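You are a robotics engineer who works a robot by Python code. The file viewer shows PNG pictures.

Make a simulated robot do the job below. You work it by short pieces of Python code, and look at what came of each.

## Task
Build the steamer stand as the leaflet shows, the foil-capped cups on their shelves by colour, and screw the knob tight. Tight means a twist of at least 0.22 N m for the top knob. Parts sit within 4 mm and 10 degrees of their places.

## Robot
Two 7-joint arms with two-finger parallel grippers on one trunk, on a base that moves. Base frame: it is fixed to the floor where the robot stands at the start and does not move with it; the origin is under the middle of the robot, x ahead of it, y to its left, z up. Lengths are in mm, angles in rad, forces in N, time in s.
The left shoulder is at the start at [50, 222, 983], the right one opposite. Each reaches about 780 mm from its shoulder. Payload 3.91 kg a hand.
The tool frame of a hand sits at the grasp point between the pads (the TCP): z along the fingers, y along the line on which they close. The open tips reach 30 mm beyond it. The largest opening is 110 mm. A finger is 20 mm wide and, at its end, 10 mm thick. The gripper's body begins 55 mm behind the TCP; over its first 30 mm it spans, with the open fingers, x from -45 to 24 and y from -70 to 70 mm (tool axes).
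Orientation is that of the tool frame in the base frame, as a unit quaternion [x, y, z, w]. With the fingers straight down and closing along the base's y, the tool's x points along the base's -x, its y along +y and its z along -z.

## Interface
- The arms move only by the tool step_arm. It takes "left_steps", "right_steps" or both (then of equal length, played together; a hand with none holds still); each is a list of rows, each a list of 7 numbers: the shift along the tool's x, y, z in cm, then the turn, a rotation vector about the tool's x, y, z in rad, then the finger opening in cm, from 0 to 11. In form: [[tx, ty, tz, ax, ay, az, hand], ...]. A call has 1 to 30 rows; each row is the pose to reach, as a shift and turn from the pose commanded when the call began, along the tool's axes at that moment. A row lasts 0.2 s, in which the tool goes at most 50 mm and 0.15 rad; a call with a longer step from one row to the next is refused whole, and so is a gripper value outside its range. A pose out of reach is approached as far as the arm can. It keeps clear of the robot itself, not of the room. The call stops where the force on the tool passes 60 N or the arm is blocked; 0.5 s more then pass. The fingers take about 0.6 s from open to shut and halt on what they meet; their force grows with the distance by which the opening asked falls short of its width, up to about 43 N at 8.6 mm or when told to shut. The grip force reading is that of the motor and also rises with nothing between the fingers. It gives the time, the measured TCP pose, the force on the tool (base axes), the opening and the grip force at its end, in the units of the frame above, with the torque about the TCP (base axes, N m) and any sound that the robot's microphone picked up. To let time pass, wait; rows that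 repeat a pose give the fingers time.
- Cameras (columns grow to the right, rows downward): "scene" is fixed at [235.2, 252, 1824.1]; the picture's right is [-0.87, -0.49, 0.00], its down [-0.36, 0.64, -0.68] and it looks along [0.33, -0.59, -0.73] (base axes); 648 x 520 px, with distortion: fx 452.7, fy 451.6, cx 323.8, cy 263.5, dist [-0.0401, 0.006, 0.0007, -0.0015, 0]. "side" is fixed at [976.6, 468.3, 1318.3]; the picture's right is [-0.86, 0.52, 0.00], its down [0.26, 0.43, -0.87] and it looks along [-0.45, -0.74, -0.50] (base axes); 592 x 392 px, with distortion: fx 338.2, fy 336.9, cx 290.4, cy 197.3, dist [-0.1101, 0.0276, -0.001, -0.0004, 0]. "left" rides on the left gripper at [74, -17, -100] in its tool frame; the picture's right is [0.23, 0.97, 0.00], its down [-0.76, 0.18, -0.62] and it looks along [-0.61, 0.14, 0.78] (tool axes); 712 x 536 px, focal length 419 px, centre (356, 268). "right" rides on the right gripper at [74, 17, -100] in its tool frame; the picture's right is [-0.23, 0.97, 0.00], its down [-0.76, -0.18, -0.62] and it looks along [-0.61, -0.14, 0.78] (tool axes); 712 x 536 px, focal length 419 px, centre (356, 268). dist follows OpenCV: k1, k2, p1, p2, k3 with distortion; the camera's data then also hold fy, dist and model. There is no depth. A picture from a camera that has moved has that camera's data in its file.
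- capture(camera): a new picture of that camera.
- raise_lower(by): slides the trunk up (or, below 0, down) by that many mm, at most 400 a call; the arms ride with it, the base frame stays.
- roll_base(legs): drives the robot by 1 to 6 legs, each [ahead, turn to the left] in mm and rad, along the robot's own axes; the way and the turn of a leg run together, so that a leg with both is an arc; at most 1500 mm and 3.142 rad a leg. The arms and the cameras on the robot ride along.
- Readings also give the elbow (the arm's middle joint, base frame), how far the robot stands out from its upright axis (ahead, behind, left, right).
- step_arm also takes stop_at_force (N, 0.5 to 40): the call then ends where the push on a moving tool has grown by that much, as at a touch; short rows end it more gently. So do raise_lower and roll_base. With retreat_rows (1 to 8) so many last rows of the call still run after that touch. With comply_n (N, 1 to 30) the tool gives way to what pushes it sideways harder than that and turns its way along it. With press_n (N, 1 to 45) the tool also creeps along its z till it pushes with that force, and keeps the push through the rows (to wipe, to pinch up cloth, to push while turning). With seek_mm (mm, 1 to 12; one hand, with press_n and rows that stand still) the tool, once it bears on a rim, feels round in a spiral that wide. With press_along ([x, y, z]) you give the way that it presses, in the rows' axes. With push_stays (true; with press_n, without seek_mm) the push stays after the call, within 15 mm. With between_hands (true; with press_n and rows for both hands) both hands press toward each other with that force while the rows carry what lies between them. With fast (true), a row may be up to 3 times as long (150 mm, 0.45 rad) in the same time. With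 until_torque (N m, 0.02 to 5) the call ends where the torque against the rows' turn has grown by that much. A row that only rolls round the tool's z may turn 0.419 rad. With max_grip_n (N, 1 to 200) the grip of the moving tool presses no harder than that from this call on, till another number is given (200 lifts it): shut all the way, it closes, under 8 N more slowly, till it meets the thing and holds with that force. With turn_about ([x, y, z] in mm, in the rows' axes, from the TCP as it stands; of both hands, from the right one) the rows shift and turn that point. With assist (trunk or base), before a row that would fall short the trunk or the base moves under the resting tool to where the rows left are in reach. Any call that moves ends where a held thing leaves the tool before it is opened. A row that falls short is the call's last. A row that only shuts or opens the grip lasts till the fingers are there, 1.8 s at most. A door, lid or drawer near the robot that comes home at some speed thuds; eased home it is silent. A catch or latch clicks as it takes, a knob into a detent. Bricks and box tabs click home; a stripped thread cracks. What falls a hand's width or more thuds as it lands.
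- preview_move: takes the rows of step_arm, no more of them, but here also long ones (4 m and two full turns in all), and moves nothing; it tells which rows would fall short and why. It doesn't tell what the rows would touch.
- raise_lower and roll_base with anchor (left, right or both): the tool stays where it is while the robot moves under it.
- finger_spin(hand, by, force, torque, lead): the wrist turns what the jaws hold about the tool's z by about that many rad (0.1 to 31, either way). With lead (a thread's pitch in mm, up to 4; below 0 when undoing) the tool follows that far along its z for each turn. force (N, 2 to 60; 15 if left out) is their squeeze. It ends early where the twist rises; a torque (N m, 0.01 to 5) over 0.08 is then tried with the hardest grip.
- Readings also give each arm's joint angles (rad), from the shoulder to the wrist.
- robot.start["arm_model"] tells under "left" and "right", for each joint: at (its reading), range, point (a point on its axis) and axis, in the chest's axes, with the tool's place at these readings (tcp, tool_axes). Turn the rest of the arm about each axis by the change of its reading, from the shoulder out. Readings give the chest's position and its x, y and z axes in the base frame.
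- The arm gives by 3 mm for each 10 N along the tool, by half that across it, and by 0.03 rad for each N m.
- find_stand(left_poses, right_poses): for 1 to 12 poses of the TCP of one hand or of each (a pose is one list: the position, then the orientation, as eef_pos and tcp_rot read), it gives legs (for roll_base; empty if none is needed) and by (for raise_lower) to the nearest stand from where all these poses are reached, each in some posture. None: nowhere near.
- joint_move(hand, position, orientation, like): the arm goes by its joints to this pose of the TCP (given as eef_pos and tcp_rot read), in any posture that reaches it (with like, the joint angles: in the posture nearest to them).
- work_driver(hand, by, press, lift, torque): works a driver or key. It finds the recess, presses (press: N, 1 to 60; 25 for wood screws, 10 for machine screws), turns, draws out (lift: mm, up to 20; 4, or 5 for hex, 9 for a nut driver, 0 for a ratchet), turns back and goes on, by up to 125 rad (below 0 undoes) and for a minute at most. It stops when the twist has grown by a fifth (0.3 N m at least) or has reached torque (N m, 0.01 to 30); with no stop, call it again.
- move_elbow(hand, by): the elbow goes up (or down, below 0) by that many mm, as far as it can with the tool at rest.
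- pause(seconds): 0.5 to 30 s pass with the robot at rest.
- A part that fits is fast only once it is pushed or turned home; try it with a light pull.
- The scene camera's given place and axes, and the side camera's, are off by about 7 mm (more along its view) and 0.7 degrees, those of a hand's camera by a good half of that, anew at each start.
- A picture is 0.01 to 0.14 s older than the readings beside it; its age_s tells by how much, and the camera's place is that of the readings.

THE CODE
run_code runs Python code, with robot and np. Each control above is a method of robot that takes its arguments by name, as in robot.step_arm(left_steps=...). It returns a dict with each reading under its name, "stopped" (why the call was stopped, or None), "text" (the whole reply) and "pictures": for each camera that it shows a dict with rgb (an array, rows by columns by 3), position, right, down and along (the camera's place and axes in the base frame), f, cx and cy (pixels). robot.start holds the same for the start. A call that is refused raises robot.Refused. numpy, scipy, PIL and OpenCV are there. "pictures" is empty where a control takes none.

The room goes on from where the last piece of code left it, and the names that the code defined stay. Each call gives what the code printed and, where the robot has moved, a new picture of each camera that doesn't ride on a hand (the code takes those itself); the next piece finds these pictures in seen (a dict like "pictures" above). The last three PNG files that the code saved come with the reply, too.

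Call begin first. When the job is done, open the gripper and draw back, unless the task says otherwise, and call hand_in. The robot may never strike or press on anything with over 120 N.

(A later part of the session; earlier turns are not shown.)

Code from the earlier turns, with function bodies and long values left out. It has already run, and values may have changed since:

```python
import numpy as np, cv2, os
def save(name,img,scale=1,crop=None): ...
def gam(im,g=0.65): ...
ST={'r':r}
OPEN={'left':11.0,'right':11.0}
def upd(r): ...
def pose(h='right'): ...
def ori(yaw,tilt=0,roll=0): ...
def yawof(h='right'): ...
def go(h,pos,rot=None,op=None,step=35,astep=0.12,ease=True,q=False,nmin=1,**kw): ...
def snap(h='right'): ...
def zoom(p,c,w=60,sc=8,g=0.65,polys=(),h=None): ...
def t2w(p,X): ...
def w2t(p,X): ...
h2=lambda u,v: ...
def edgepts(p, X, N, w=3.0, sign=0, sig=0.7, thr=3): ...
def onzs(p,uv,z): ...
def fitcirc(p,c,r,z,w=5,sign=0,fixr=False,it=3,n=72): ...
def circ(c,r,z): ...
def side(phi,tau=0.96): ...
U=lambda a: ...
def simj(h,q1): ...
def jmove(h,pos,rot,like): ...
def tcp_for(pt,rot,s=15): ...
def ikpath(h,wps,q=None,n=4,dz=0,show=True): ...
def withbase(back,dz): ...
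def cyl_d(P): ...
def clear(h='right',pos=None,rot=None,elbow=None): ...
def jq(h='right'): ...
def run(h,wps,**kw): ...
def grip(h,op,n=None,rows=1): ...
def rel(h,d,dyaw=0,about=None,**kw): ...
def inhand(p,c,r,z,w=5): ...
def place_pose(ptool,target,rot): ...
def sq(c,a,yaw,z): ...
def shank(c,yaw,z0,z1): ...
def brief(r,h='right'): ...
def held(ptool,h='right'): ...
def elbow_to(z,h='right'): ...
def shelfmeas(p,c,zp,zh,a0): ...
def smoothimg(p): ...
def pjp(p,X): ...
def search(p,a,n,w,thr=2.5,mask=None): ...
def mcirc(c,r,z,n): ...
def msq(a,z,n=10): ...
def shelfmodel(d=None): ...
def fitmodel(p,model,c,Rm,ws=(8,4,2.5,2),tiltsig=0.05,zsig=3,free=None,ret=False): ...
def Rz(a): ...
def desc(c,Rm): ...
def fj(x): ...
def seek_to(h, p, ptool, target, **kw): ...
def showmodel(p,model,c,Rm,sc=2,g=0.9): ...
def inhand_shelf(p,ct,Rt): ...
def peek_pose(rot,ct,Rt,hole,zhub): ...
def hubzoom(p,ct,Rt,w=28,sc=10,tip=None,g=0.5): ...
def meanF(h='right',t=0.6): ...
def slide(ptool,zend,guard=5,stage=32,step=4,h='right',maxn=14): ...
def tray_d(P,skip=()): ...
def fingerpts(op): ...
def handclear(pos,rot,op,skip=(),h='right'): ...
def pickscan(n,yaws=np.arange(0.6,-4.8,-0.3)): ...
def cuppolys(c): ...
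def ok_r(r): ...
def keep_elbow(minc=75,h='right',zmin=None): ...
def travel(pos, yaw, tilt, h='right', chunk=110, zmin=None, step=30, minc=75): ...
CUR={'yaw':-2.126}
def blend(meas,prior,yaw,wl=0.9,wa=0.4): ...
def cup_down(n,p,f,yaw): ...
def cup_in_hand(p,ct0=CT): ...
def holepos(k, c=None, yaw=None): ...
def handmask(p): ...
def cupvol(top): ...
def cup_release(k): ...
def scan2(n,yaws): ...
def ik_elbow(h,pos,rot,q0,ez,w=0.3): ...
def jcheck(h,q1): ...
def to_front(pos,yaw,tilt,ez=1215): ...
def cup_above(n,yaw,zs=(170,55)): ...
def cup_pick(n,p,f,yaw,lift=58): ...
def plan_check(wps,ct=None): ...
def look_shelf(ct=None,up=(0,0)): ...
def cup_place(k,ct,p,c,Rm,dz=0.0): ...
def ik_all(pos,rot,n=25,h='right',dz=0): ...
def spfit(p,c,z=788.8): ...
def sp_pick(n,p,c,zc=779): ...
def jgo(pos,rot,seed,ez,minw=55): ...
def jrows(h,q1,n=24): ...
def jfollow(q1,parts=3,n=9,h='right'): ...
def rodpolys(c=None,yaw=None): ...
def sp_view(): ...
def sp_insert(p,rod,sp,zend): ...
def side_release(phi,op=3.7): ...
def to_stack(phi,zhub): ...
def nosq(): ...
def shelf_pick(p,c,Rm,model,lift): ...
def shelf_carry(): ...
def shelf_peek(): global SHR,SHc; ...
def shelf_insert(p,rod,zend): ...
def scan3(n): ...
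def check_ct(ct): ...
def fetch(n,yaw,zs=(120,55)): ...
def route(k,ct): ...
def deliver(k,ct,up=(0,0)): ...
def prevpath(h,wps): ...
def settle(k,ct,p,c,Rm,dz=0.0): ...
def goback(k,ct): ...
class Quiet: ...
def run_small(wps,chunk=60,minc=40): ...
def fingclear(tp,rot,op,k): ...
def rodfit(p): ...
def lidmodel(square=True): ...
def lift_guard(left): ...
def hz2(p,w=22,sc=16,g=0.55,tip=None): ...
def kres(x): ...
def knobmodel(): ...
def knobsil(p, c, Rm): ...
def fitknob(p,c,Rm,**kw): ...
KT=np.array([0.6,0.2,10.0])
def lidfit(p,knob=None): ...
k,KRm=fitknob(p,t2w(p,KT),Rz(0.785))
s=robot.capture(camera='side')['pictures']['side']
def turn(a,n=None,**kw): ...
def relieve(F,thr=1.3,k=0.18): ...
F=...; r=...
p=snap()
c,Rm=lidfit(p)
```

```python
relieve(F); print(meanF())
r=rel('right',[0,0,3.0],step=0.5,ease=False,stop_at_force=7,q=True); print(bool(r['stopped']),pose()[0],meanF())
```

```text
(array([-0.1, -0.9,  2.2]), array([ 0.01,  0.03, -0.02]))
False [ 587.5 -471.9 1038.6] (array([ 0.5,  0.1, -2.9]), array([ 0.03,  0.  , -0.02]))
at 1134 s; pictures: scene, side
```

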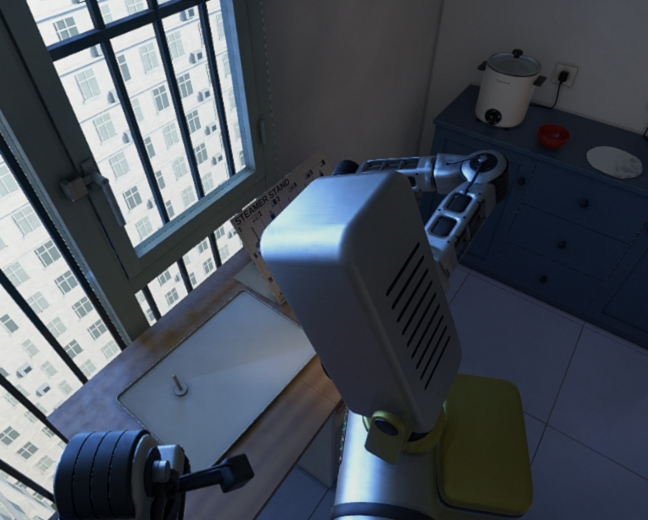

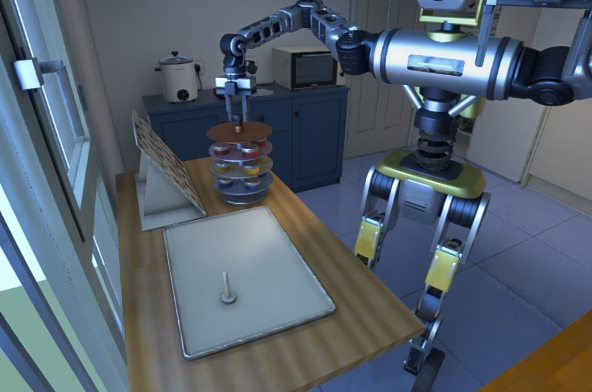

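```python
rel('right',[0,0,-1.5],q=True); print(meanF())
grip('right',5.0,rows=2)
rows=[[0,0,0,0,0,-3.77*(i+1)/14,5.0] for i in range(14)]
r=upd(robot.step_arm(right_steps=rows)); brief(r,'right'); jq(); CUR['yaw']=yawof('right')
p=snap(); k,KRm=fitknob(p,np.r_[587.5,-471.8,1029.5],Rz(0.785-3.2+np.pi)); c,Rm=lidfit(p,k); print('knob above hub',k[2]-33-c[2],'lid in tool',w2t(p,c))
save('a.png',showmodel(p,knobsil(p,k,KRm),k,KRm))
```

```text
(array([ 1.7, -1.2, -3.4]), array([-0.01,  0.  , -0.03]))
t=1136.0 r p=[ 587.2 -471.3 1038.9] yaw=0.741 z=[ 0.001 -0.002 -1.   ] F=[-0.3 -0.5 -0.2] T=[-0.02  0.    0.01] gap=50.5 g=0.2 stop=None
t=1139.3 r p=[ 587.7 -472.  1038.8] yaw=-1.771 z=[ 0.004 -0.002 -1.   ] F=[ 0.  -0.7  0.3] T=[0.03 0.02 0.02] gap=50.5 g=0.0 stop=None
  q [1.244, 2.199, -1.386, 2.039, -1.44, 1.41, -1.169] elbow [303.2, -507.9, 1269.2] cz 1217.1 {'body': 86, 'cam': 123, 'wrist': 99, 'fore': 173, 'upper': 261}
  knob c=[ 587.91 -471.74 1031.14] yaw=0.7406 up=[0.008 0.004] 64 0.22 tool [ 0.69 -0.36  8.66]
  lid c=[ 587.58 -472.52  993.68] yaw=0.8109 up=[ 0.006 -0.003] 66 0.12 knob [ 587.91 -471.74 1031.14] off [0.33 0.78]
knob above hub 4.466377128313866 lid in tool [-0.1   -0.686 46.122]
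at 1139 s; pictures: scene, side, a.png
```

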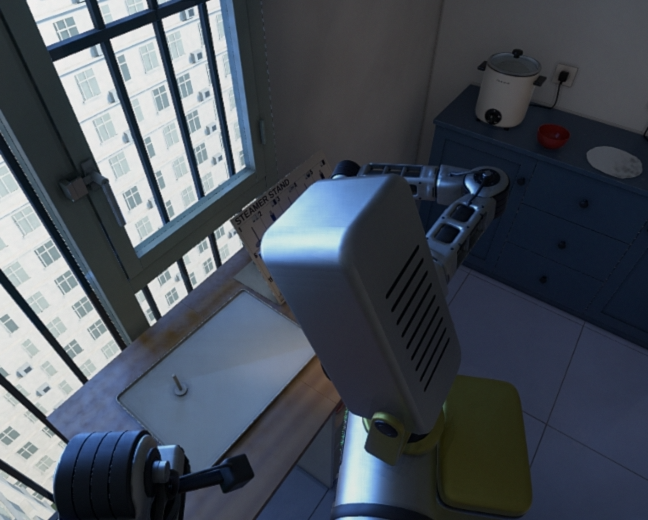

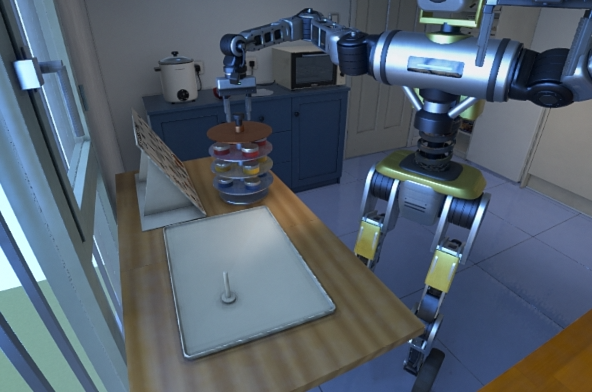

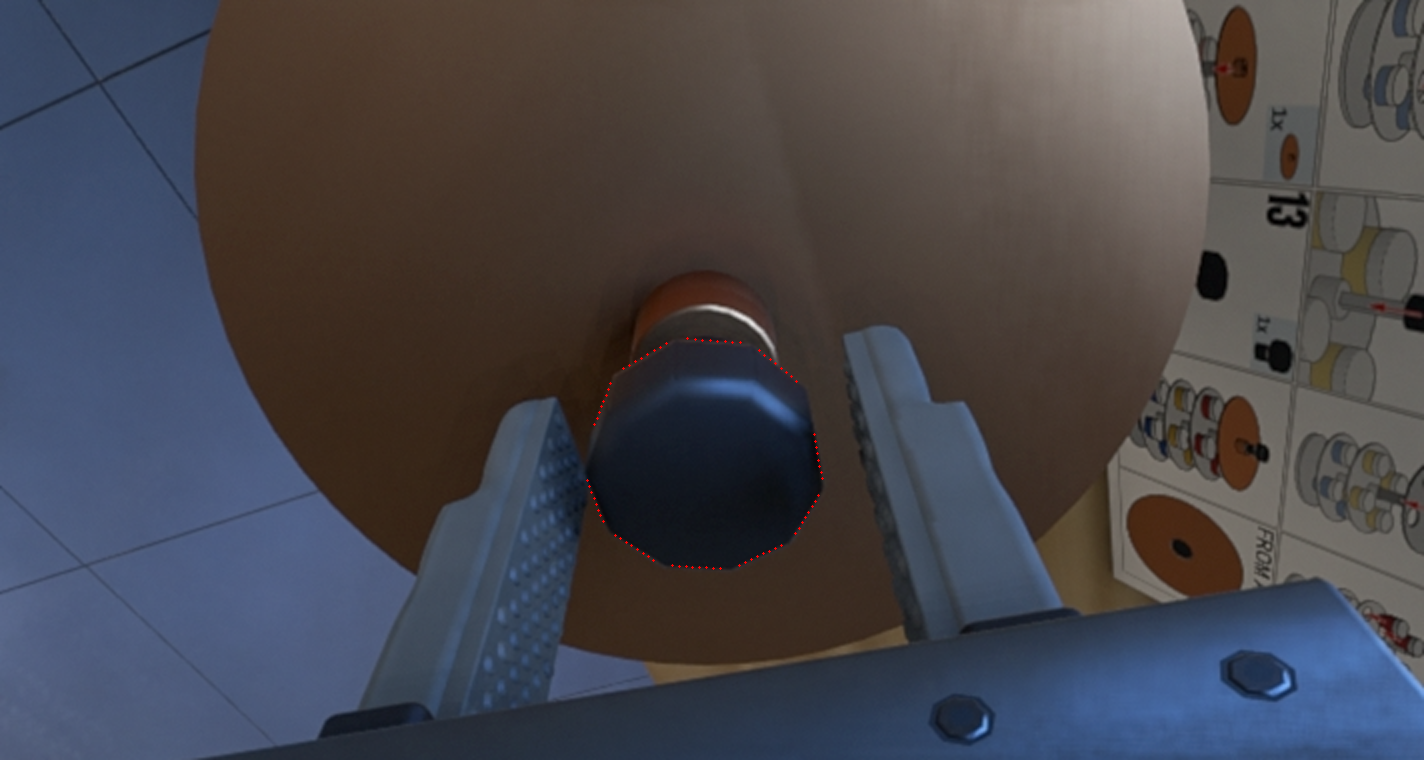

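```python
def spin(by,**kw):
    r=upd(robot.finger_spin(hand='right',by=by,**kw))
    extra=[l for l in r['text'].split('\n') if not l.startswith(('left_','right_','time_s','trunk','robot x','stands','chest'))]
    brief(r,'right'); jq(); print(extra); return r
def kstate(z0):
    p=snap(); best=None
    for ph in np.arange(0,np.pi/5,np.pi/20):
        c0=np.r_[t2w(p,[0,0,9])[:2],z0]; R0=Rz(ph)
        k,KRm,n,m=fitmodel(p,knobsil(p,c0,R0),c0,R0,ws=(8,4,2.5,2),tiltsig=0.005,zsig=1.5)
        if best is None or n>best[2]: best=(k,KRm,n,m)
    k,KRm,n,m=best; print('  knob',desc(k,KRm),n,round(m,2),'tool',w2t(p,k).round(2))
    c,Rm=lidfit(p,k); print('  knob above hub',round(k[2]-33-c[2],2),'lid in tool',w2t(p,c).round(2)); return p,k,KRm,c
r=spin(6.28,force=15,torque=0.08,lead=1.25)
p,k,KRm,c=kstate(1029); save('a.png',showmodel(p,knobsil(p,k,KRm),k,KRm))
```

```text
t=1159.5 r p=[ 586.4 -472.1 1036.9] yaw=1.365 z=[ 0.005 -0.006 -1.   ] F=[ 0.4 -0.5  0.5] T=[ 0.04  0.02 -0.01] gap=58.6 g=0.1 stop=None
   > fingers rolled: 6.283
   > strokes: 3
  q [0.361, 2.403, -1.121, 2.042, -0.953, 0.817, 1.728] elbow [368.5, -441.0, 1413.7] cz 1217.4 {'body': 84, 'cam': 123, 'wrist': 97, 'fore': 171, 'upper': 281}
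['fingers rolled: 6.283', 'strokes: 3']
  knob c=[ 586.11 -472.64 1028.3 ] yaw=0.1149 up=[-0.006  0.001] 70 0.22 tool [0.42 0.28 9.27]
  lid c=[ 586.4  -471.61  992.75] yaw=0.9278 up=[-0.005  0.003] 57 0.16 knob [ 586.11 -472.64 1028.3 ] off [-0.29 -1.02]
  knob above hub 2.55 lid in tool [-0.82  0.42 44.81]
at 1160 s; pictures: scene, side, a.png
```

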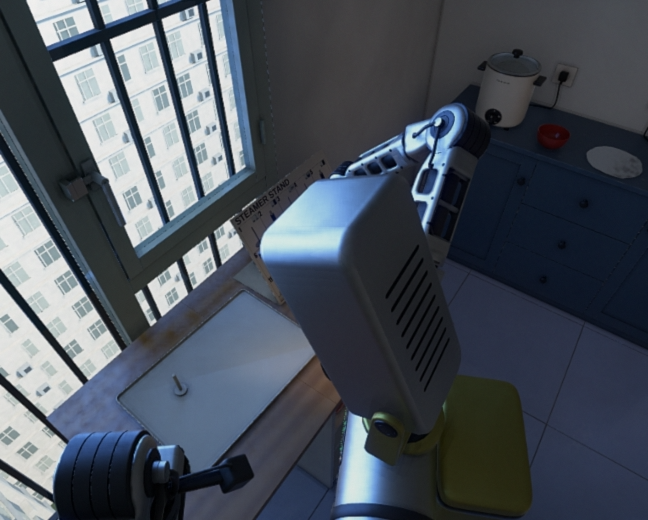

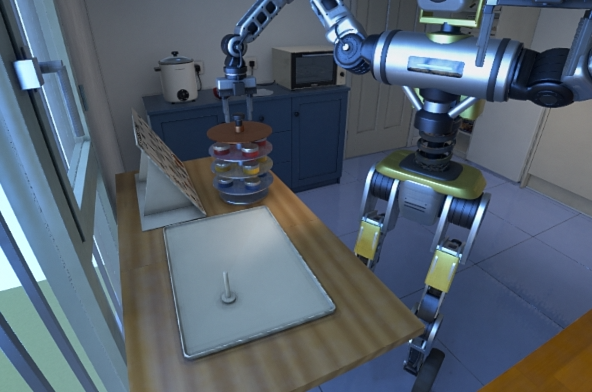

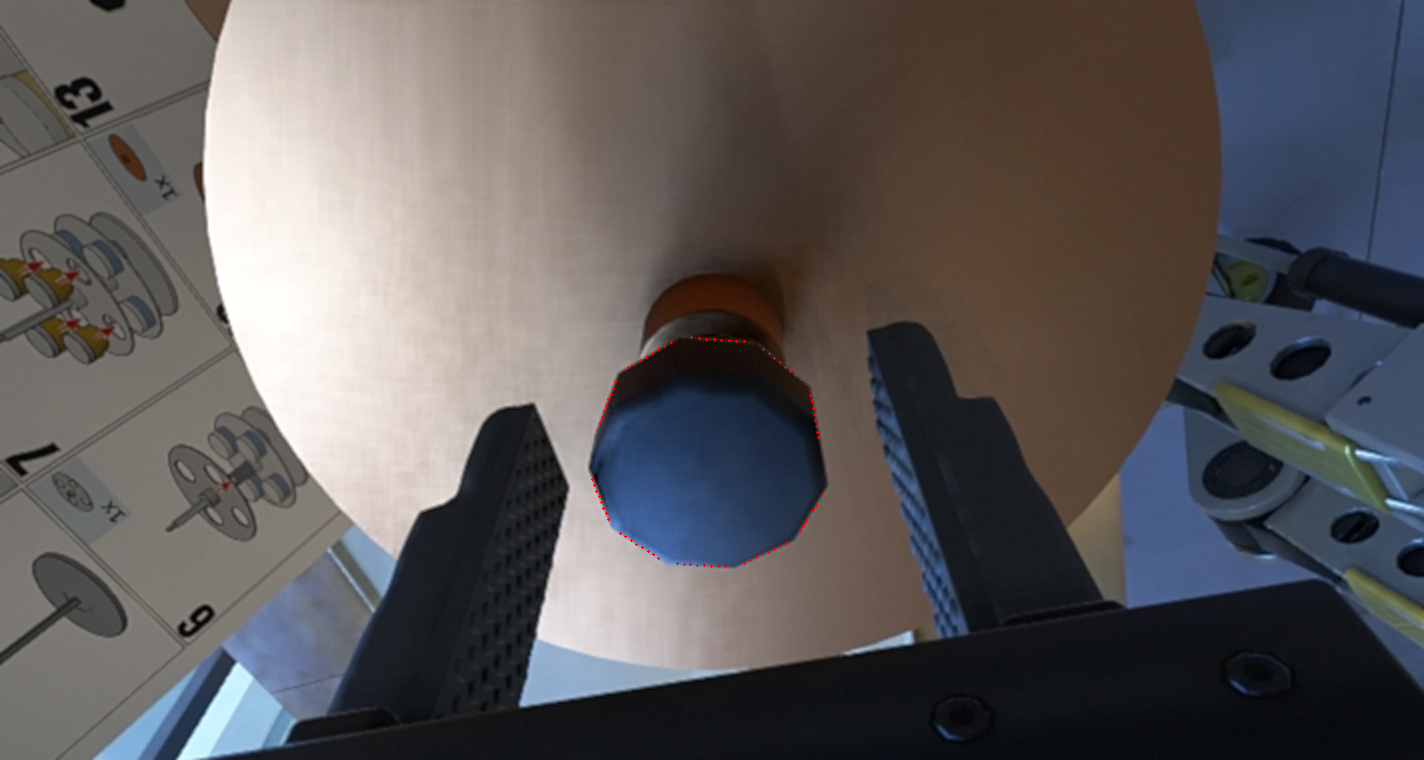

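```python
elbow_to(1255); brief(ST['r'],'right')
p,k,KRm,c=kstate(1028.5)
kt=w2t(p,k); lt=w2t(p,c); d=np.r_[(kt[:2]+lt[:2])/2,0]; print('centre in tool',d)
if np.hypot(*d[:2])>0.5: rel('right',pose()[1].apply(0.8*d),q=True)
r=spin(6.28,force=15,torque=0.08,lead=1.25)
p,k,KRm,c=kstate(1027.5); save('a.png',showmodel(p,knobsil(p,k,KRm),k,KRm))
```

```text
q [1.3, 2.196, -1.414, 2.042, -1.466, 1.436, 1.981] elbow [301.5, -506.5, 1261.7] cz 1217.1 {'body': 84, 'cam': 123, 'wrist': 97, 'fore': 171, 'upper': 259}
t=1161.3 r p=[ 586.3 -472.4 1036.8] yaw=1.365 z=[ 0.005 -0.003 -1.   ] F=[-0.1  0.2  0.1] T=[0.03 0.02 0.02] gap=58.6 g=0.0 stop=None
  knob c=[ 586.67 -472.61 1028.37] yaw=0.1182 up=[ 0.    -0.001] 69 0.18 tool [ 0.03 -0.09  9.15]
  lid c=[ 586.96 -471.6   992.73] yaw=0.8171 up=[-0.003  0.   ] 58 0.16 knob [ 586.67 -472.61 1028.37] off [-0.29 -1.01]
  knob above hub 2.63 lid in tool [-1.1   0.04 44.78]
centre in tool [-0.533 -0.026  0.   ]
t=1190.4 r p=[ 588.8 -472.2 1035.3] yaw=1.370 z=[ 0.003 -0.003 -1.   ] F=[ 0.4 -0.5  0.4] T=[ 0.   -0.02 -0.02] gap=59.0 g=0.0 stop=None
   > fingers rolled: 6.283
   > strokes: 3
  q [0.389, 2.391, -1.126, 2.042, -0.977, 0.834, 1.744] elbow [370.4, -446.6, 1408.4] cz 1216.7 {'body': 83, 'cam': 121, 'wrist': 96, 'fore': 170, 'upper': 281}
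['fingers rolled: 6.283', 'strokes: 3']
  knob c=[ 587.93 -473.18 1027.48] yaw=0.1254 up=[-0.006  0.   ] 69 0.24 tool [1.13 0.27 8.91]
  lid c=[ 588.27 -472.05  992.95] yaw=0.8243 up=[-0.002  0.002] 56 0.19 knob [ 587.93 -473.18 1027.48] off [-0.34 -1.13]
  knob above hub 1.52 lid in tool [-0.13  0.26 43.43]
at 1190 s; pictures: scene, side, a.png
```

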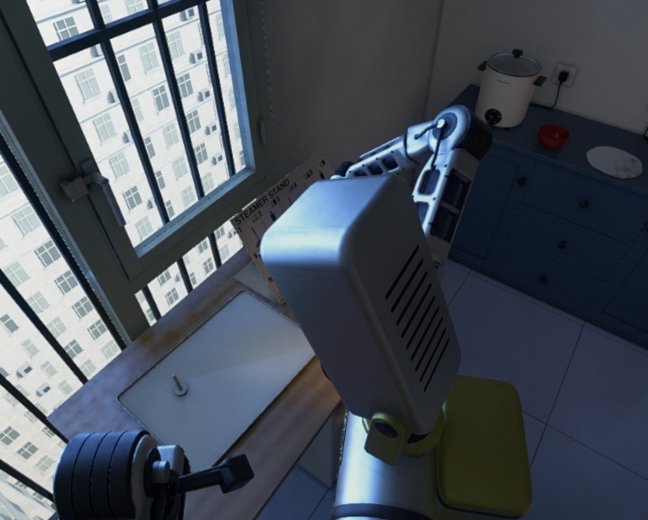

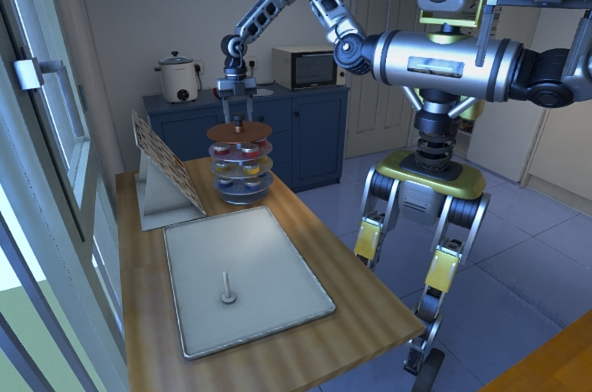

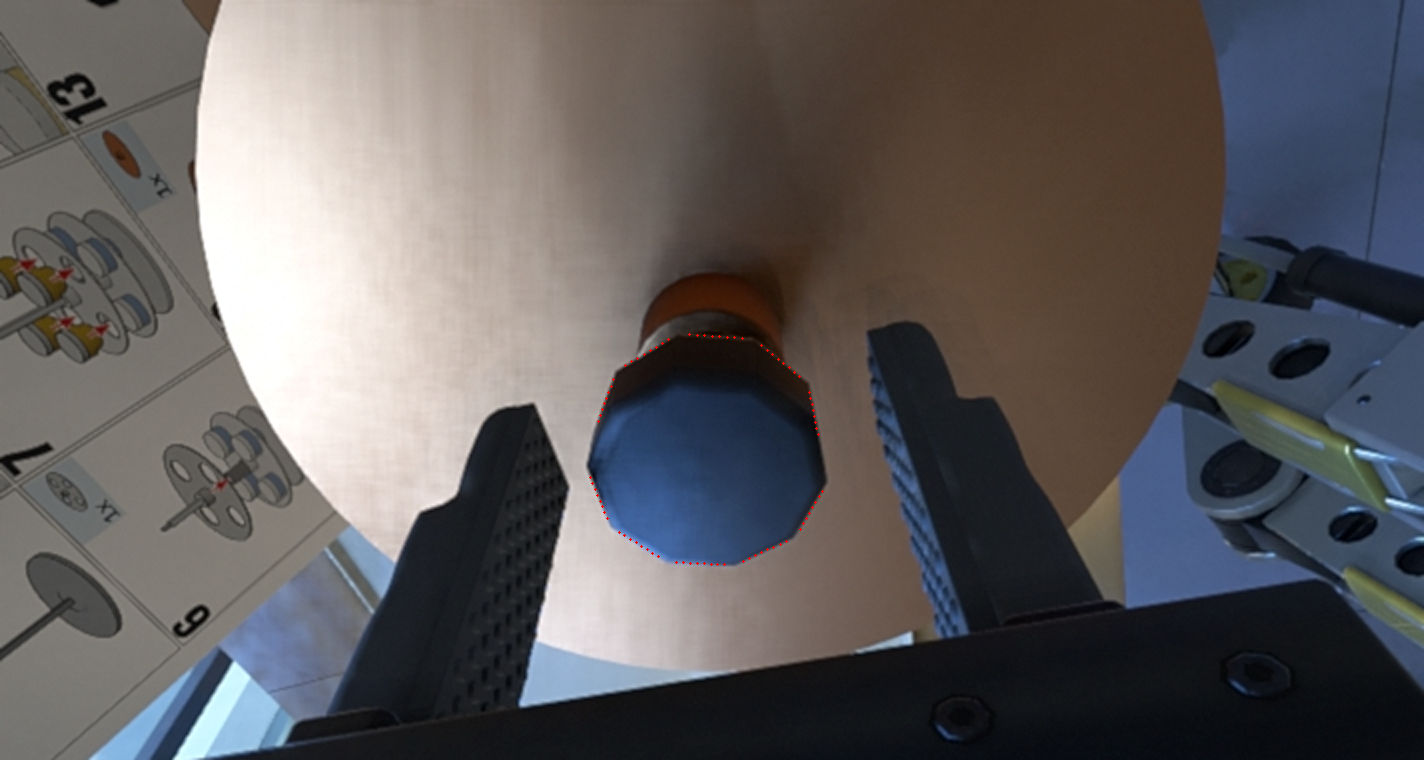

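```python
def recentre(z):
    elbow_to(1255)
    p,k,KRm,c=kstate(z)
    kt=w2t(p,k); lt=w2t(p,c); d=np.r_[(kt[:2]+lt[:2])/2,0]; print('centre in tool',d)
    if np.hypot(*d[:2])>0.55: rel('right',pose()[1].apply(0.8*d),q=True)
recentre(1027.3)
r=spin(9.0,force=15,torque=0.08,lead=1.25)
p,k,KRm,c=kstate(1026); save('a.png',showmodel(p,knobsil(p,k,KRm),k,KRm))
```

```text
q [1.333, 2.19, -1.433, 2.042, -1.478, 1.457, 1.983] elbow [302.8, -508.9, 1256.2] cz 1216.9 {'body': 83, 'cam': 121, 'wrist': 96, 'fore': 170, 'upper': 256}
  knob c=[ 587.96 -473.08 1027.35] yaw=0.1227 up=[-0.006  0.   ] 71 0.19 tool [0.79 0.21 8.83]
  lid c=[ 588.32 -471.9   992.84] yaw=0.8291 up=[-0.001  0.003] 56 0.13 knob [ 587.96 -473.08 1027.35] off [-0.36 -1.19]
  knob above hub 1.52 lid in tool [-0.53  0.2  43.35]
centre in tool [0.129 0.203 0.   ]
t=1231.9 r p=[ 587.6 -471.3 1034. ] yaw=1.773 z=[-0.004 -0.007 -1.   ] F=[-0.6  0.4  0. ] T=[ 0.02 -0.03  0.03] gap=59.0 g=0.0 stop=the twist at the wrist rose to the torque asked for
   > fingers rolled: 6.405
   > strokes: 4
   > stopped: the twist at the wrist rose to the torque asked for
  q [0.696, 2.292, -1.194, 2.04, -1.206, 1.058, 1.484] elbow [331.5, -476.8, 1361.9] cz 1216.9 {'body': 81, 'cam': 120, 'wrist': 94, 'fore': 168, 'upper': 280}
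['fingers rolled: 6.405', 'strokes: 4', 'stopped: the twist at the wrist rose to the torque asked for']
  knob c=[ 587.04 -472.71 1026.1 ] yaw=0.1092 up=[0.002 0.003] 67 0.19 tool [0.5  0.14 9.37]
  lid c=[ 587.06 -471.79  992.76] yaw=0.8384 up=[-0.003  0.003] 55 0.14 knob [ 587.04 -472.71 1026.1 ] off [-0.02 -0.92]
  knob above hub 0.34 lid in tool [-0.61 -0.23 42.7 ]
at 1232 s; pictures: scene, side, a.png
```

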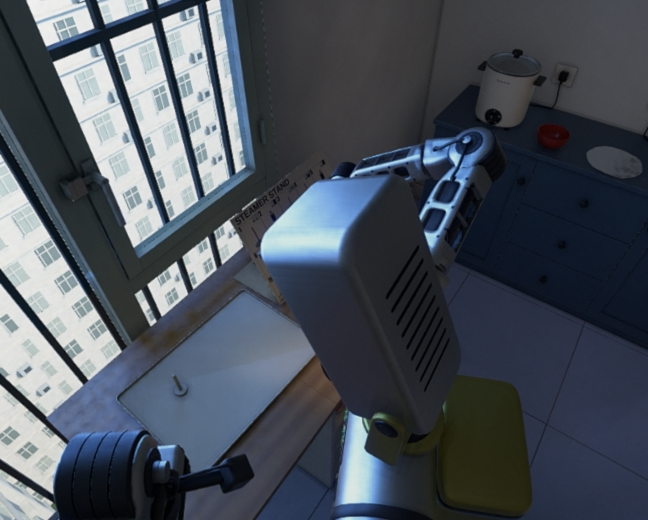

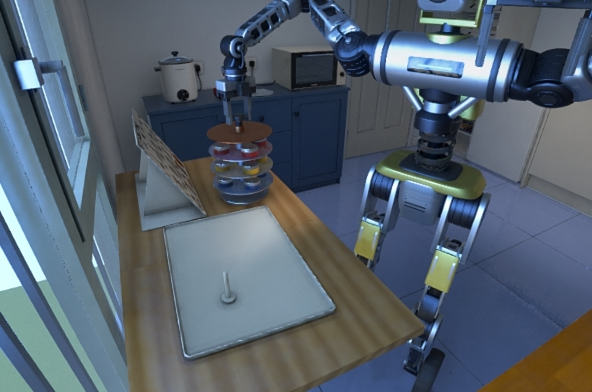

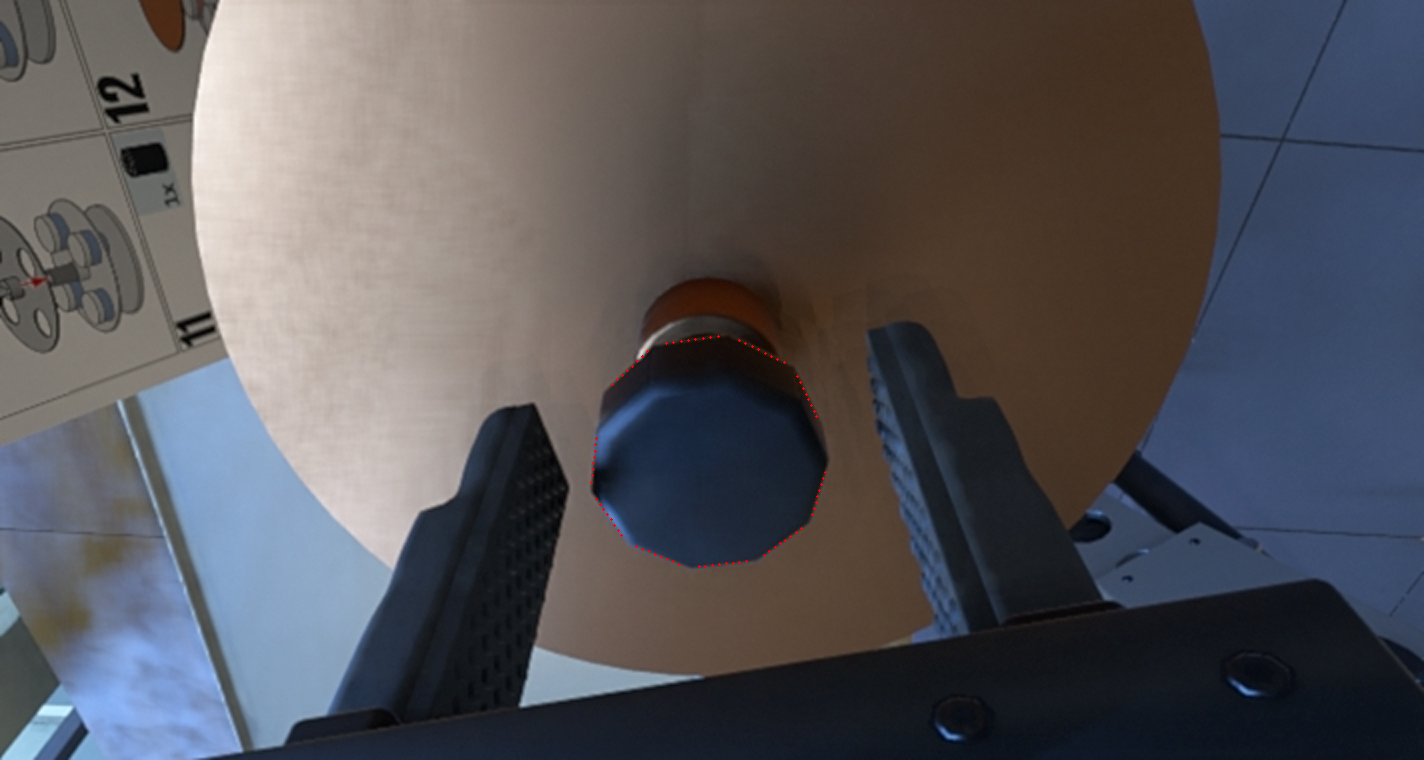

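```python
S0=robot.capture(camera='side')['pictures']['side']
rows=[[0,0,0,0,0,-1.48*(i+1)/6,5.4] for i in range(6)]
r=upd(robot.step_arm(right_steps=rows)); OPEN['right']=5.4
recentre(1026)
p,k,KRm,c=kstate(1026); K0=KRm.as_rotvec()[2]
print('tare',meanF(t=2.0))
r=grip('right',0,n=40,rows=2); F,T=meanF(t=1.5); print(F,T)
relieve(F); F,T=meanF(t=1.5); print(F,T, yawof('right'))
def nudge(a,lim=0.25):
    r=upd(robot.step_arm(right_steps=[[0,0,0,0,0,a*(i+1)/3,0.0] for i in range(3)],until_torque=lim))
    T1=r['right_wrist_torque']
    extra=[l for l in r['text'].split('\n') if not l.startswith(('left_','right','time_s','trunk','robot x','stands','chest'))]
    F,T=meanF(t=1.5); print(f"yaw {yawof('right'):.3f} end Tz {T1[2]} mean F {F} T {T}",extra); return F,T
for i in range(4):
    F,T=nudge(0.03)
    if T[2]>0.2: break
```

```text
q [1.342, 2.185, -1.433, 2.044, -1.484, 1.468, 0.103] elbow [302.1, -511.0, 1252.7] cz 1214.9 {'body': 82, 'cam': 119, 'wrist': 95, 'fore': 169, 'upper': 254}
  knob c=[ 588.38 -472.61 1026.3 ] yaw=0.7259 up=[ 0.001 -0.002] 68 0.24 tool [0.92 0.52 9.82]
  lid c=[ 587.11 -472.27  993.43] yaw=0.6385 up=[-0.011 -0.005] 56 0.09 knob [ 588.38 -472.61 1026.3 ] off [ 1.26 -0.34]
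  knob above hub -0.13 lid in tool [-0.28 -0.16 42.68]
centre in tool [0.32 0.18 0.  ]
  knob c=[ 588.52 -472.61 1026.5 ] yaw=0.7225 up=[ 0.001 -0.002] 66 0.22 tool [1.07 0.54 9.62]
  lid c=[ 587.11 -472.31  993.42] yaw=0.8175 up=[-0.011 -0.005] 59 0.15 knob [ 588.52 -472.61 1026.5 ] off [ 1.41 -0.31]
  knob above hub 0.07 lid in tool [-0.29 -0.12 42.69]
tare (array([-0.8, -0.9,  0. ]), array([ 0.01,  0.01, -0.01]))
t=1237.4 r p=[ 586.7 -472.  1034.2] yaw=-3.034 z=[-0.001 -0.01  -1.   ] F=[-0.4 -0.7  0.3] T=[-0.01  0.02  0.01] gap=37.4 g=42.8 stop=None
[-0.2  0.   0.5] [ 0.   -0.02 -0.01]
[ 0.1 -0.1  0.3] [ 0.06 -0.01  0.03] -3.0335800911874973
yaw -3.060 end Tz 0.07 mean F [ 1.  -2.5 -0.2] T [ 0.02 -0.04  0.07] []
yaw -3.090 end Tz 0.1 mean F [-0.5  1.6 -0.4] T [-0.01 -0.03  0.04] []
yaw -3.122 end Tz 0.08 mean F [-0.8  2.1 -0.4] T [-0.02  0.02  0.06] []
yaw 3.134 end Tz 0.07 mean F [-1.2  0.3  2.2] T [-0.01  0.01  0.06] []
at 1250 s; pictures: scene, side
```

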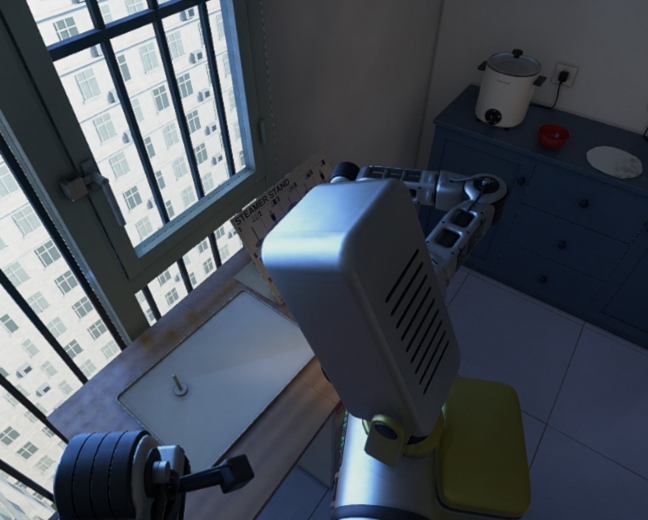

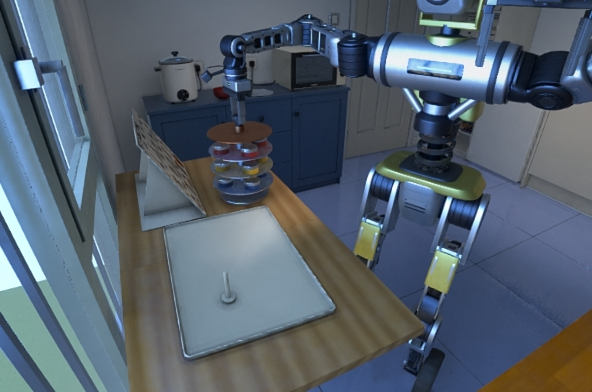

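```python
for i in range(10):
    relieve(F,thr=2.0)
    F,T=nudge(0.1,lim=0.2)
    if T[2]>0.19: break
S1=robot.capture(camera='side')['pictures']['side']
def sidecrop(s): 
    from PIL import Image
    return np.array(Image.fromarray(gam(s['rgb'],0.7).astype(np.uint8)).crop((195,100,285,210)).resize((540,660),Image.BICUBIC))
save('b.png',np.hstack([sidecrop(S0),sidecrop(S1)]))
```

```text
yaw 3.036 end Tz 0.08 mean F [ 0.   0.1 -0.2] T [-0.01  0.    0.05] []
yaw 2.935 end Tz 0.08 mean F [-0.4 -0.3  2.2] T [ 0.02 -0.03  0.06] []
yaw 2.834 end Tz 0.11 mean F [-1.5 -0.4  2.6] T [ 0.04 -0.02  0.06] []
yaw 2.735 end Tz 0.05 mean F [-4.   0.7  0.3] T [-0.14  0.17  0.06] []
yaw 2.634 end Tz 0.11 mean F [ 0.2 -0.1  0.6] T [-0.02  0.    0.02] []
yaw 2.536 end Tz 0.13 mean F [ 0.4 -0.8  0.1] T [ 0.   -0.01  0.05] []
yaw 2.431 end Tz 0.09 mean F [ 0.5 -1.1  2.3] T [ 0.01 -0.03  0.11] []
yaw 2.332 end Tz 0.1 mean F [1.7 1.6 2.7] T [-0.04  0.02  0.07] []
yaw 2.237 end Tz 0.11 mean F [ 1.4 -1.1 -0.3] T [0.03 0.02 0.09] []
yaw 2.136 end Tz 0.07 mean F [-0.2  0.1  2.6] T [0.01 0.   0.06] []
at 1274 s; pictures: scene, side, b.png
```

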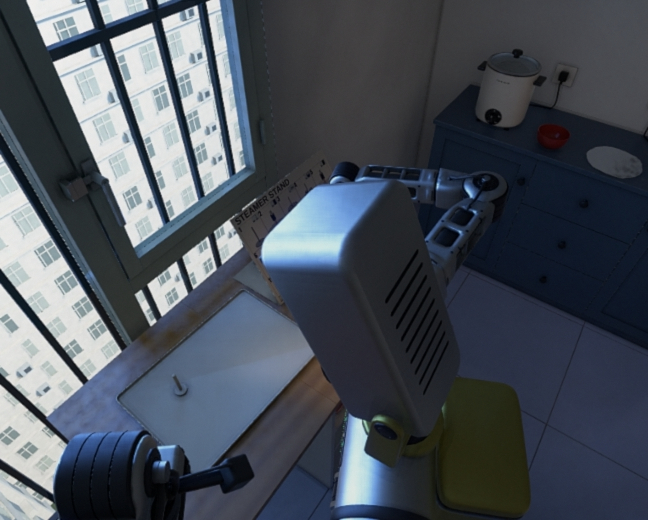

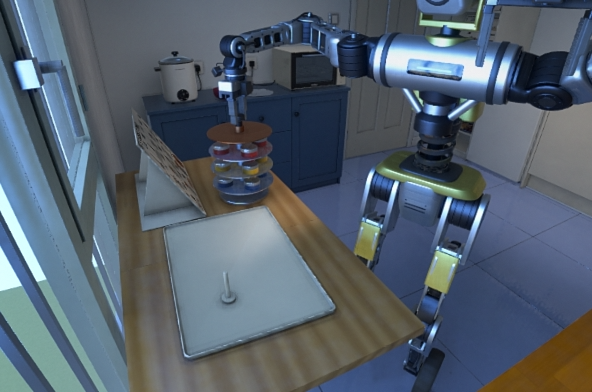

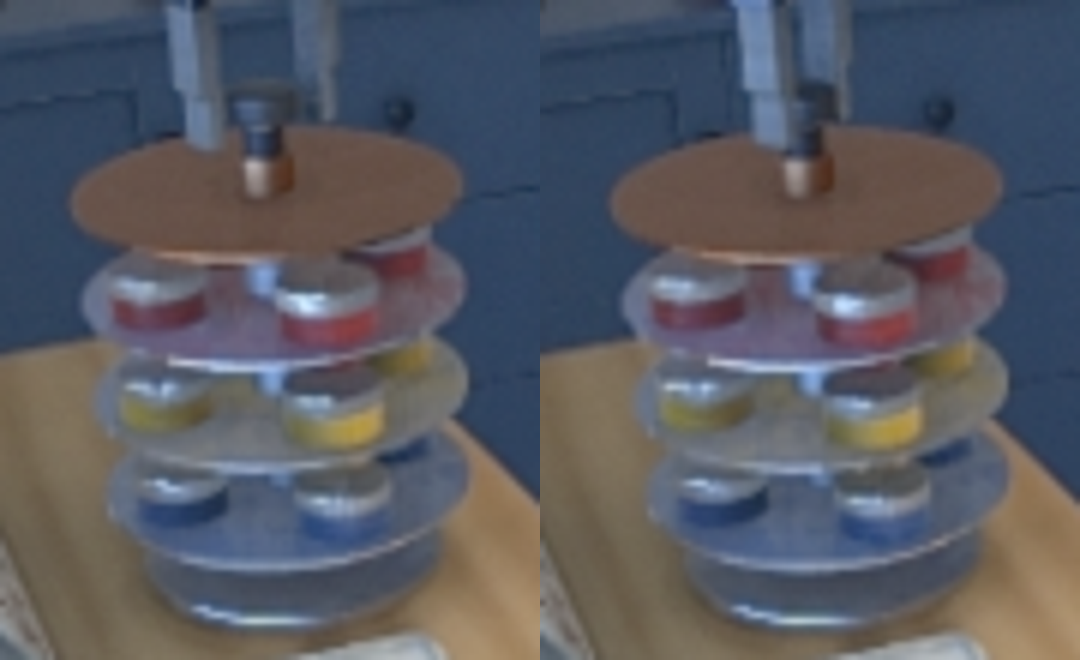

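```python
def nudge(a,lim=0.25,n=4):
    r=upd(robot.step_arm(right_steps=[[0,0,0,0,0,a*(i+1)/n,0.0] for i in range(n)],until_torque=lim))
    T1=r['right_wrist_torque']
    extra=[l for l in r['text'].split('\n') if not l.startswith(('left_','right','time_s','trunk','robot x','stands','chest'))]
    F,T=meanF(t=1.0); print(f"yaw {yawof('right'):.3f} q7 {r['right_joint angles'][6]} z {pose()[0][2]} end Tz {T1[2]} mean F {F} T {T}",extra); return F,T,r
for i in range(7):
    relieve(F,thr=2.0)
    F,T,r=nudge(0.2,lim=0.15)
    if T[2]>0.19 or r['stopped']: break
```

```text
yaw 1.936 q7 1.405 z 1034.1 end Tz 0.14 mean F [0.6 0.1 0.2] T [ 0.01 -0.03  0.09] []
yaw 1.729 q7 1.616 z 1034.0 end Tz 0.14 mean F [ 1.4 -0.2  2.2] T [-0.06  0.21  0.09] []
yaw 1.534 q7 1.81 z 1034.0 end Tz 0.14 mean F [ 2.4 -0.6  0.6] T [-0.05  0.26  0.1 ] []
yaw 1.333 q7 2.014 z 1033.9 end Tz 0.17 mean F [-0.5  1.7  2. ] T [0.14 0.18 0.07] []
yaw 1.132 q7 2.213 z 1033.9 end Tz 0.18 mean F [ 1.4 -0.9 -0.3] T [0.1  0.18 0.07] []
yaw 0.935 q7 2.405 z 1033.9 end Tz 0.21 mean F [ 3.1 -0.7 -0.4] T [0.2  0.2  0.14] []
yaw 0.735 q7 2.602 z 1033.8 end Tz 0.21 mean F [ 0.3 -0.3 -0.1] T [0.22 0.15 0.1 ] []
at 1292 s; pictures: scene, side
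```

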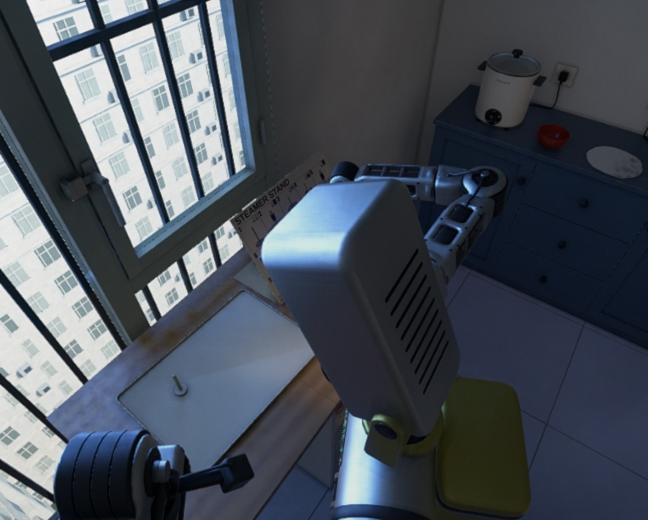

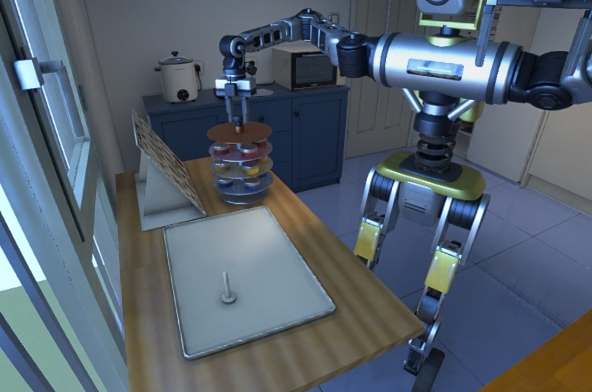

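```python
grip('right',5.2,rows=2)
rows=[[0,0,0,0,0,-3.77*(i+1)/14,5.2] for i in range(14)]
r=upd(robot.step_arm(right_steps=rows))
go('right',pose()[0],ori(yawof('right'),0),q=True); brief(ST['r'],'right')
recentre(1025.5)
p,k,KRm,c=kstate(1025.5)
print('tare',meanF(t=1.5))
r=grip('right',0,n=40,rows=2); F,T=meanF(t=1.0); print(F,T)
for i in range(12):
    relieve(F,thr=2.0)
    F,T,r=nudge(0.2,lim=0.36 if i==0 else 0.3)
    if r['right_wrist_torque'][2]>=0.29 or r['stopped']: break
```

```text
t=1293.2 r p=[ 587.  -470.8 1033.8] yaw=0.735 z=[ 0.001 -0.008 -1.   ] F=[0.  0.3 0.6] T=[ 0.01  0.04 -0.03] gap=52.4 g=0.1 stop=None
t=1297.4 r p=[ 587.4 -472.1 1033.1] yaw=-1.779 z=[-0.004  0.002 -1.   ] F=[0.2 0.6 0.3] T=[0.03 0.02 0.  ] gap=52.4 g=0.0 stop=None
  q [1.318, 2.187, -1.412, 2.035, -1.463, 1.466, -1.155] elbow [303.0, -508.7, 1251.2] cz 1211.5 {'body': 81, 'cam': 119, 'wrist': 94, 'fore': 168, 'upper': 252}
  knob c=[ 587.24 -471.2  1026.22] yaw=0.1311 up=[-0.     0.003] 64 0.24 tool [0.62 0.03 8.83]
  lid c=[ 587.11 -471.98  992.77] yaw=0.9761 up=[ 0.005 -0.002] 58 0.14 knob [ 587.24 -471.2  1026.22] off [0.13 0.78]
  knob above hub 0.45 lid in tool [-0.11  0.2  42.28]
centre in tool [0.256 0.114 0.   ]
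  knob c=[ 587.21 -471.24 1026.18] yaw=0.1332 up=[-0.001  0.003] 64 0.23 tool [0.58 0.01 8.87]
  lid c=[ 587.09 -471.99  992.71] yaw=0.9711 up=[ 0.005 -0.001] 58 0.11 knob [ 587.21 -471.24 1026.18] off [0.12 0.75]
  knob above hub 0.47 lid in tool [-0.12  0.18 42.34]
tare (array([1. , 0. , 0.1]), array([ 0.04, -0.02,  0.01]))
t=1300.5 r p=[ 587.  -472.1 1033.4] yaw=-1.779 z=[-0.004 -0.001 -1.   ] F=[-0.1 -1.5 -1.1] T=[ 0.02 -0.02  0.01] gap=37.5 g=42.4 stop=None
[-0.3  0.   0.8] [-0.02  0.01 -0.02]
yaw -1.977 q7 -0.965 z 1033.4 end Tz 0.21 mean F [2.4 1.5 0. ] T [ 0.02 -0.01  0.12] []
yaw -2.177 q7 -0.77 z 1033.4 end Tz 0.26 mean F [-2.6 -1.  -0.4] T [-0.04 -0.01  0.16] []
yaw -2.373 q7 -0.571 z 1033.3 end Tz 0.26 mean F [-1.8  1.2 -2.7] T [0.   0.01 0.15] []
yaw -2.379 q7 -0.559 z 1033.4 end Tz -0.15 mean F [ 0.2  0.1 -0.3] T [-0.02  0.03  0.  ] ['stopped in row 2 (right hand): the torque grew by the amount asked; the commanded pose is now the measured one']
at 1312 s; pictures: scene, side
```

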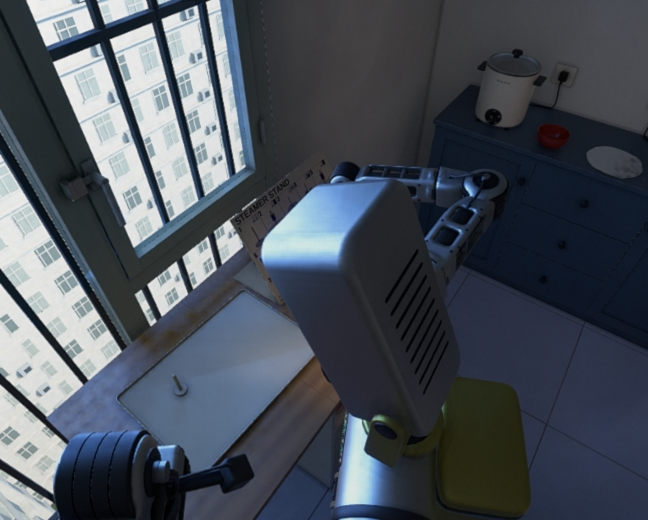

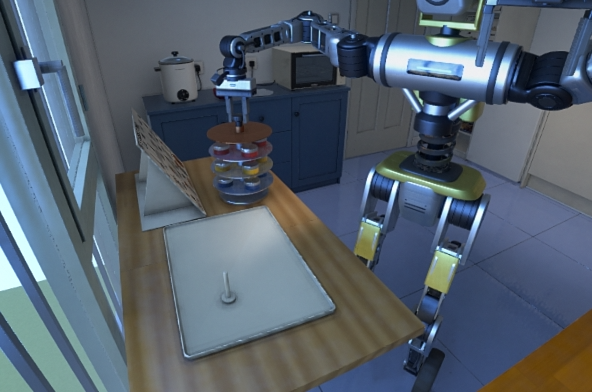

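```python
print(meanF(t=1.5))
for i in range(8):
    T0=ST['r']['right_wrist_torque'][2]
    lim=max(0.08,0.35-T0)
    F,T,r=nudge(0.15,lim=round(lim,2),n=6); print('   start',T0,'limit',round(lim,2))
    if r['stopped'] or r['right_wrist_torque'][2]>=0.33: break
print(r['text'].split('chest axes')[1])
```

```text
(array([ 0.6, -0.2,  0.4]), array([ 0.  ,  0.01, -0.07]))
yaw -2.422 q7 -0.52 z 1033.4 end Tz 0.11 mean F [ 0.8 -0.5  0. ] T [ 0.03 -0.04  0.05] ['stopped in row 3 (right hand): the torque grew by the amount asked; the commanded pose is now the measured one']
   start -0.07 limit 0.42
: [[0.939, 0.344, 0.0], [-0.344, 0.939, 0.0], [0.0, 0.0, 1.0]]
stopped in row 3 (right hand): the torque grew by the amount asked; the commanded pose is now the measured one
at 1316 s; pictures: scene, side
```

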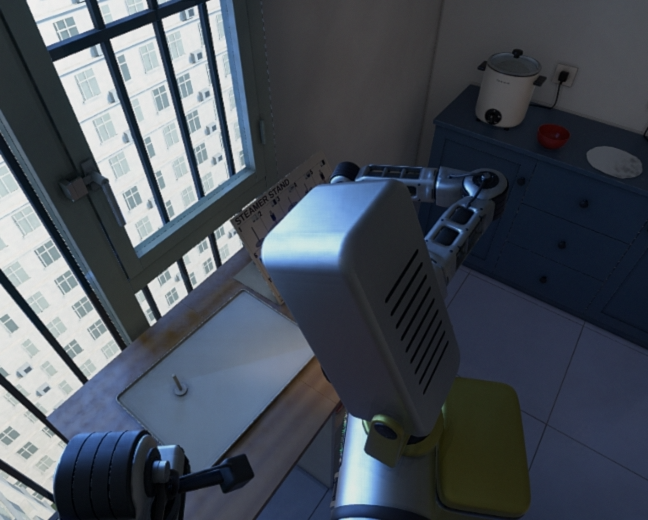

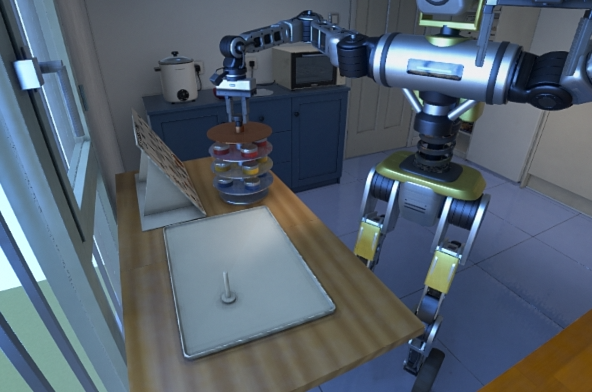

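```python
for i in range(8):
    r=upd(robot.step_arm(right_steps=[[0,0,0,0,0,0.012,0.0]],until_torque=0.45))
    print(f"yaw {yawof('right'):.4f} T {r['right_wrist_torque']} F {r['right_contact_force']}",r['stopped'],[l for l in r['text'].split('\n') if 'sound' in l or 'heard' in l])
    if r['stopped'] or r['right_wrist_torque'][2]>=0.33: break
print(meanF(t=0.5))
```

```text
yaw -2.4241 T [0.03, 0.08, 0.24] F [1.2, -1.9, -0.5] None []
yaw -2.4241 T [-0.01, -0.01, 0.07] F [0.6, 0.4, 0.7] stopped in row 1 (right hand): the torque grew by the amount asked; the commanded pose is now the measured one []
(array([ 0.8, -0.2,  0.1]), array([-0.01, -0.01,  0.06]))
at 1318 s; pictures: scene, side
```

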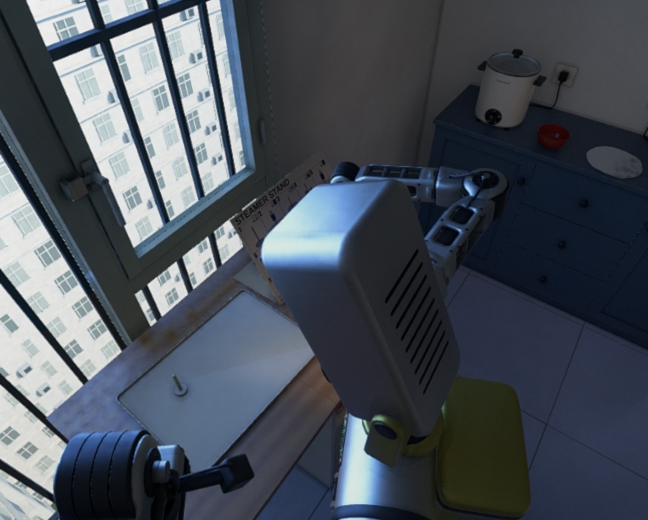

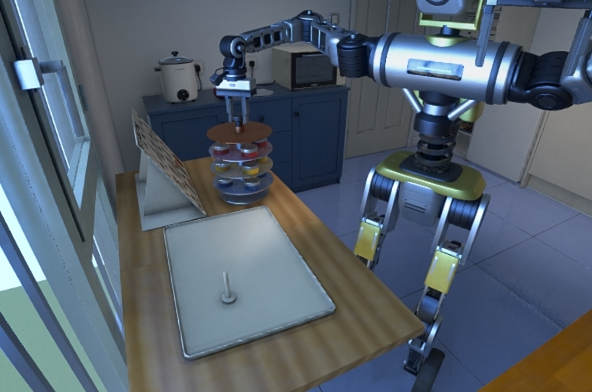

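```python
grip('right',5.2,rows=2)
p,k,KRm,c=kstate(1025.5); ya=KRm.as_rotvec()[2]
S2=robot.capture(camera='side')['pictures']['side']
r=spin(1.0,force=30,torque=0.33,lead=1.25)
p,k,KRm,c=kstate(1025.5); yb=KRm.as_rotvec()[2]; print('knob turned (mod 0.628)',(ya-yb)%(np.pi/5))
S3=robot.capture(camera='side')['pictures']['side']
save('b.png',np.hstack([sidecrop(S0),sidecrop(S3)]))
```

```text
t=1319.6 r p=[ 588.3 -471.8 1033.1] yaw=-2.424 z=[-0.004  0.    -1.   ] F=[-0.6  0.2 -0.8] T=[ 0.02 -0.01  0.  ] gap=52.2 g=0.1 stop=None
  knob c=[ 588.4  -471.88 1025.58] yaw=0.1480 up=[ 0.003 -0.001] 64 0.28 tool [0.67 0.03 8.31]
  lid c=[ 587.44 -472.4   993.36] yaw=0.8007 up=[-0.011 -0.007] 46 0.1 knob [ 588.4  -471.88 1025.58] off [0.96 0.52]
  knob above hub -0.78 lid in tool [-0.29 -0.1  40.53]
t=1330.0 r p=[ 588.3 -471.8 1033. ] yaw=-2.524 z=[-0.003  0.001 -1.   ] F=[ 0.2 -1.   0.7] T=[-0.02 -0.02 -0.02] gap=58.2 g=0.0 stop=the twist at the wrist rose to the torque asked for
   > fingers rolled: 0.0
   > strokes: 2
   > stopped: the twist at the wrist rose to the torque asked for
  q [1.215, 2.197, -1.372, 2.035, -1.424, 1.398, -0.422] elbow [308.2, -509.3, 1271.7] cz 1211.6 {'body': 80, 'cam': 119, 'wrist': 93, 'fore': 167, 'upper': 259}
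['fingers rolled: 0.0', 'strokes: 2', 'stopped: the twist at the wrist rose to the torque asked for']
  knob c=[ 588.42 -471.4  1025.9 ] yaw=0.1401 up=[0.001 0.   ] 55 0.28 tool [ 0.6  -0.15  7.87]
  lid c=[ 587.54 -472.    993.45] yaw=0.8150 up=[-0.011 -0.007] 50 0.13 knob [ 588.42 -471.4  1025.9 ] off [0.89 0.6 ]
  knob above hub -0.56 lid in tool [-0.43 -0.09 40.32]
knob turned (mod 0.628) 0.0078771281939711
at 1330 s; pictures: scene, side, b.png
```

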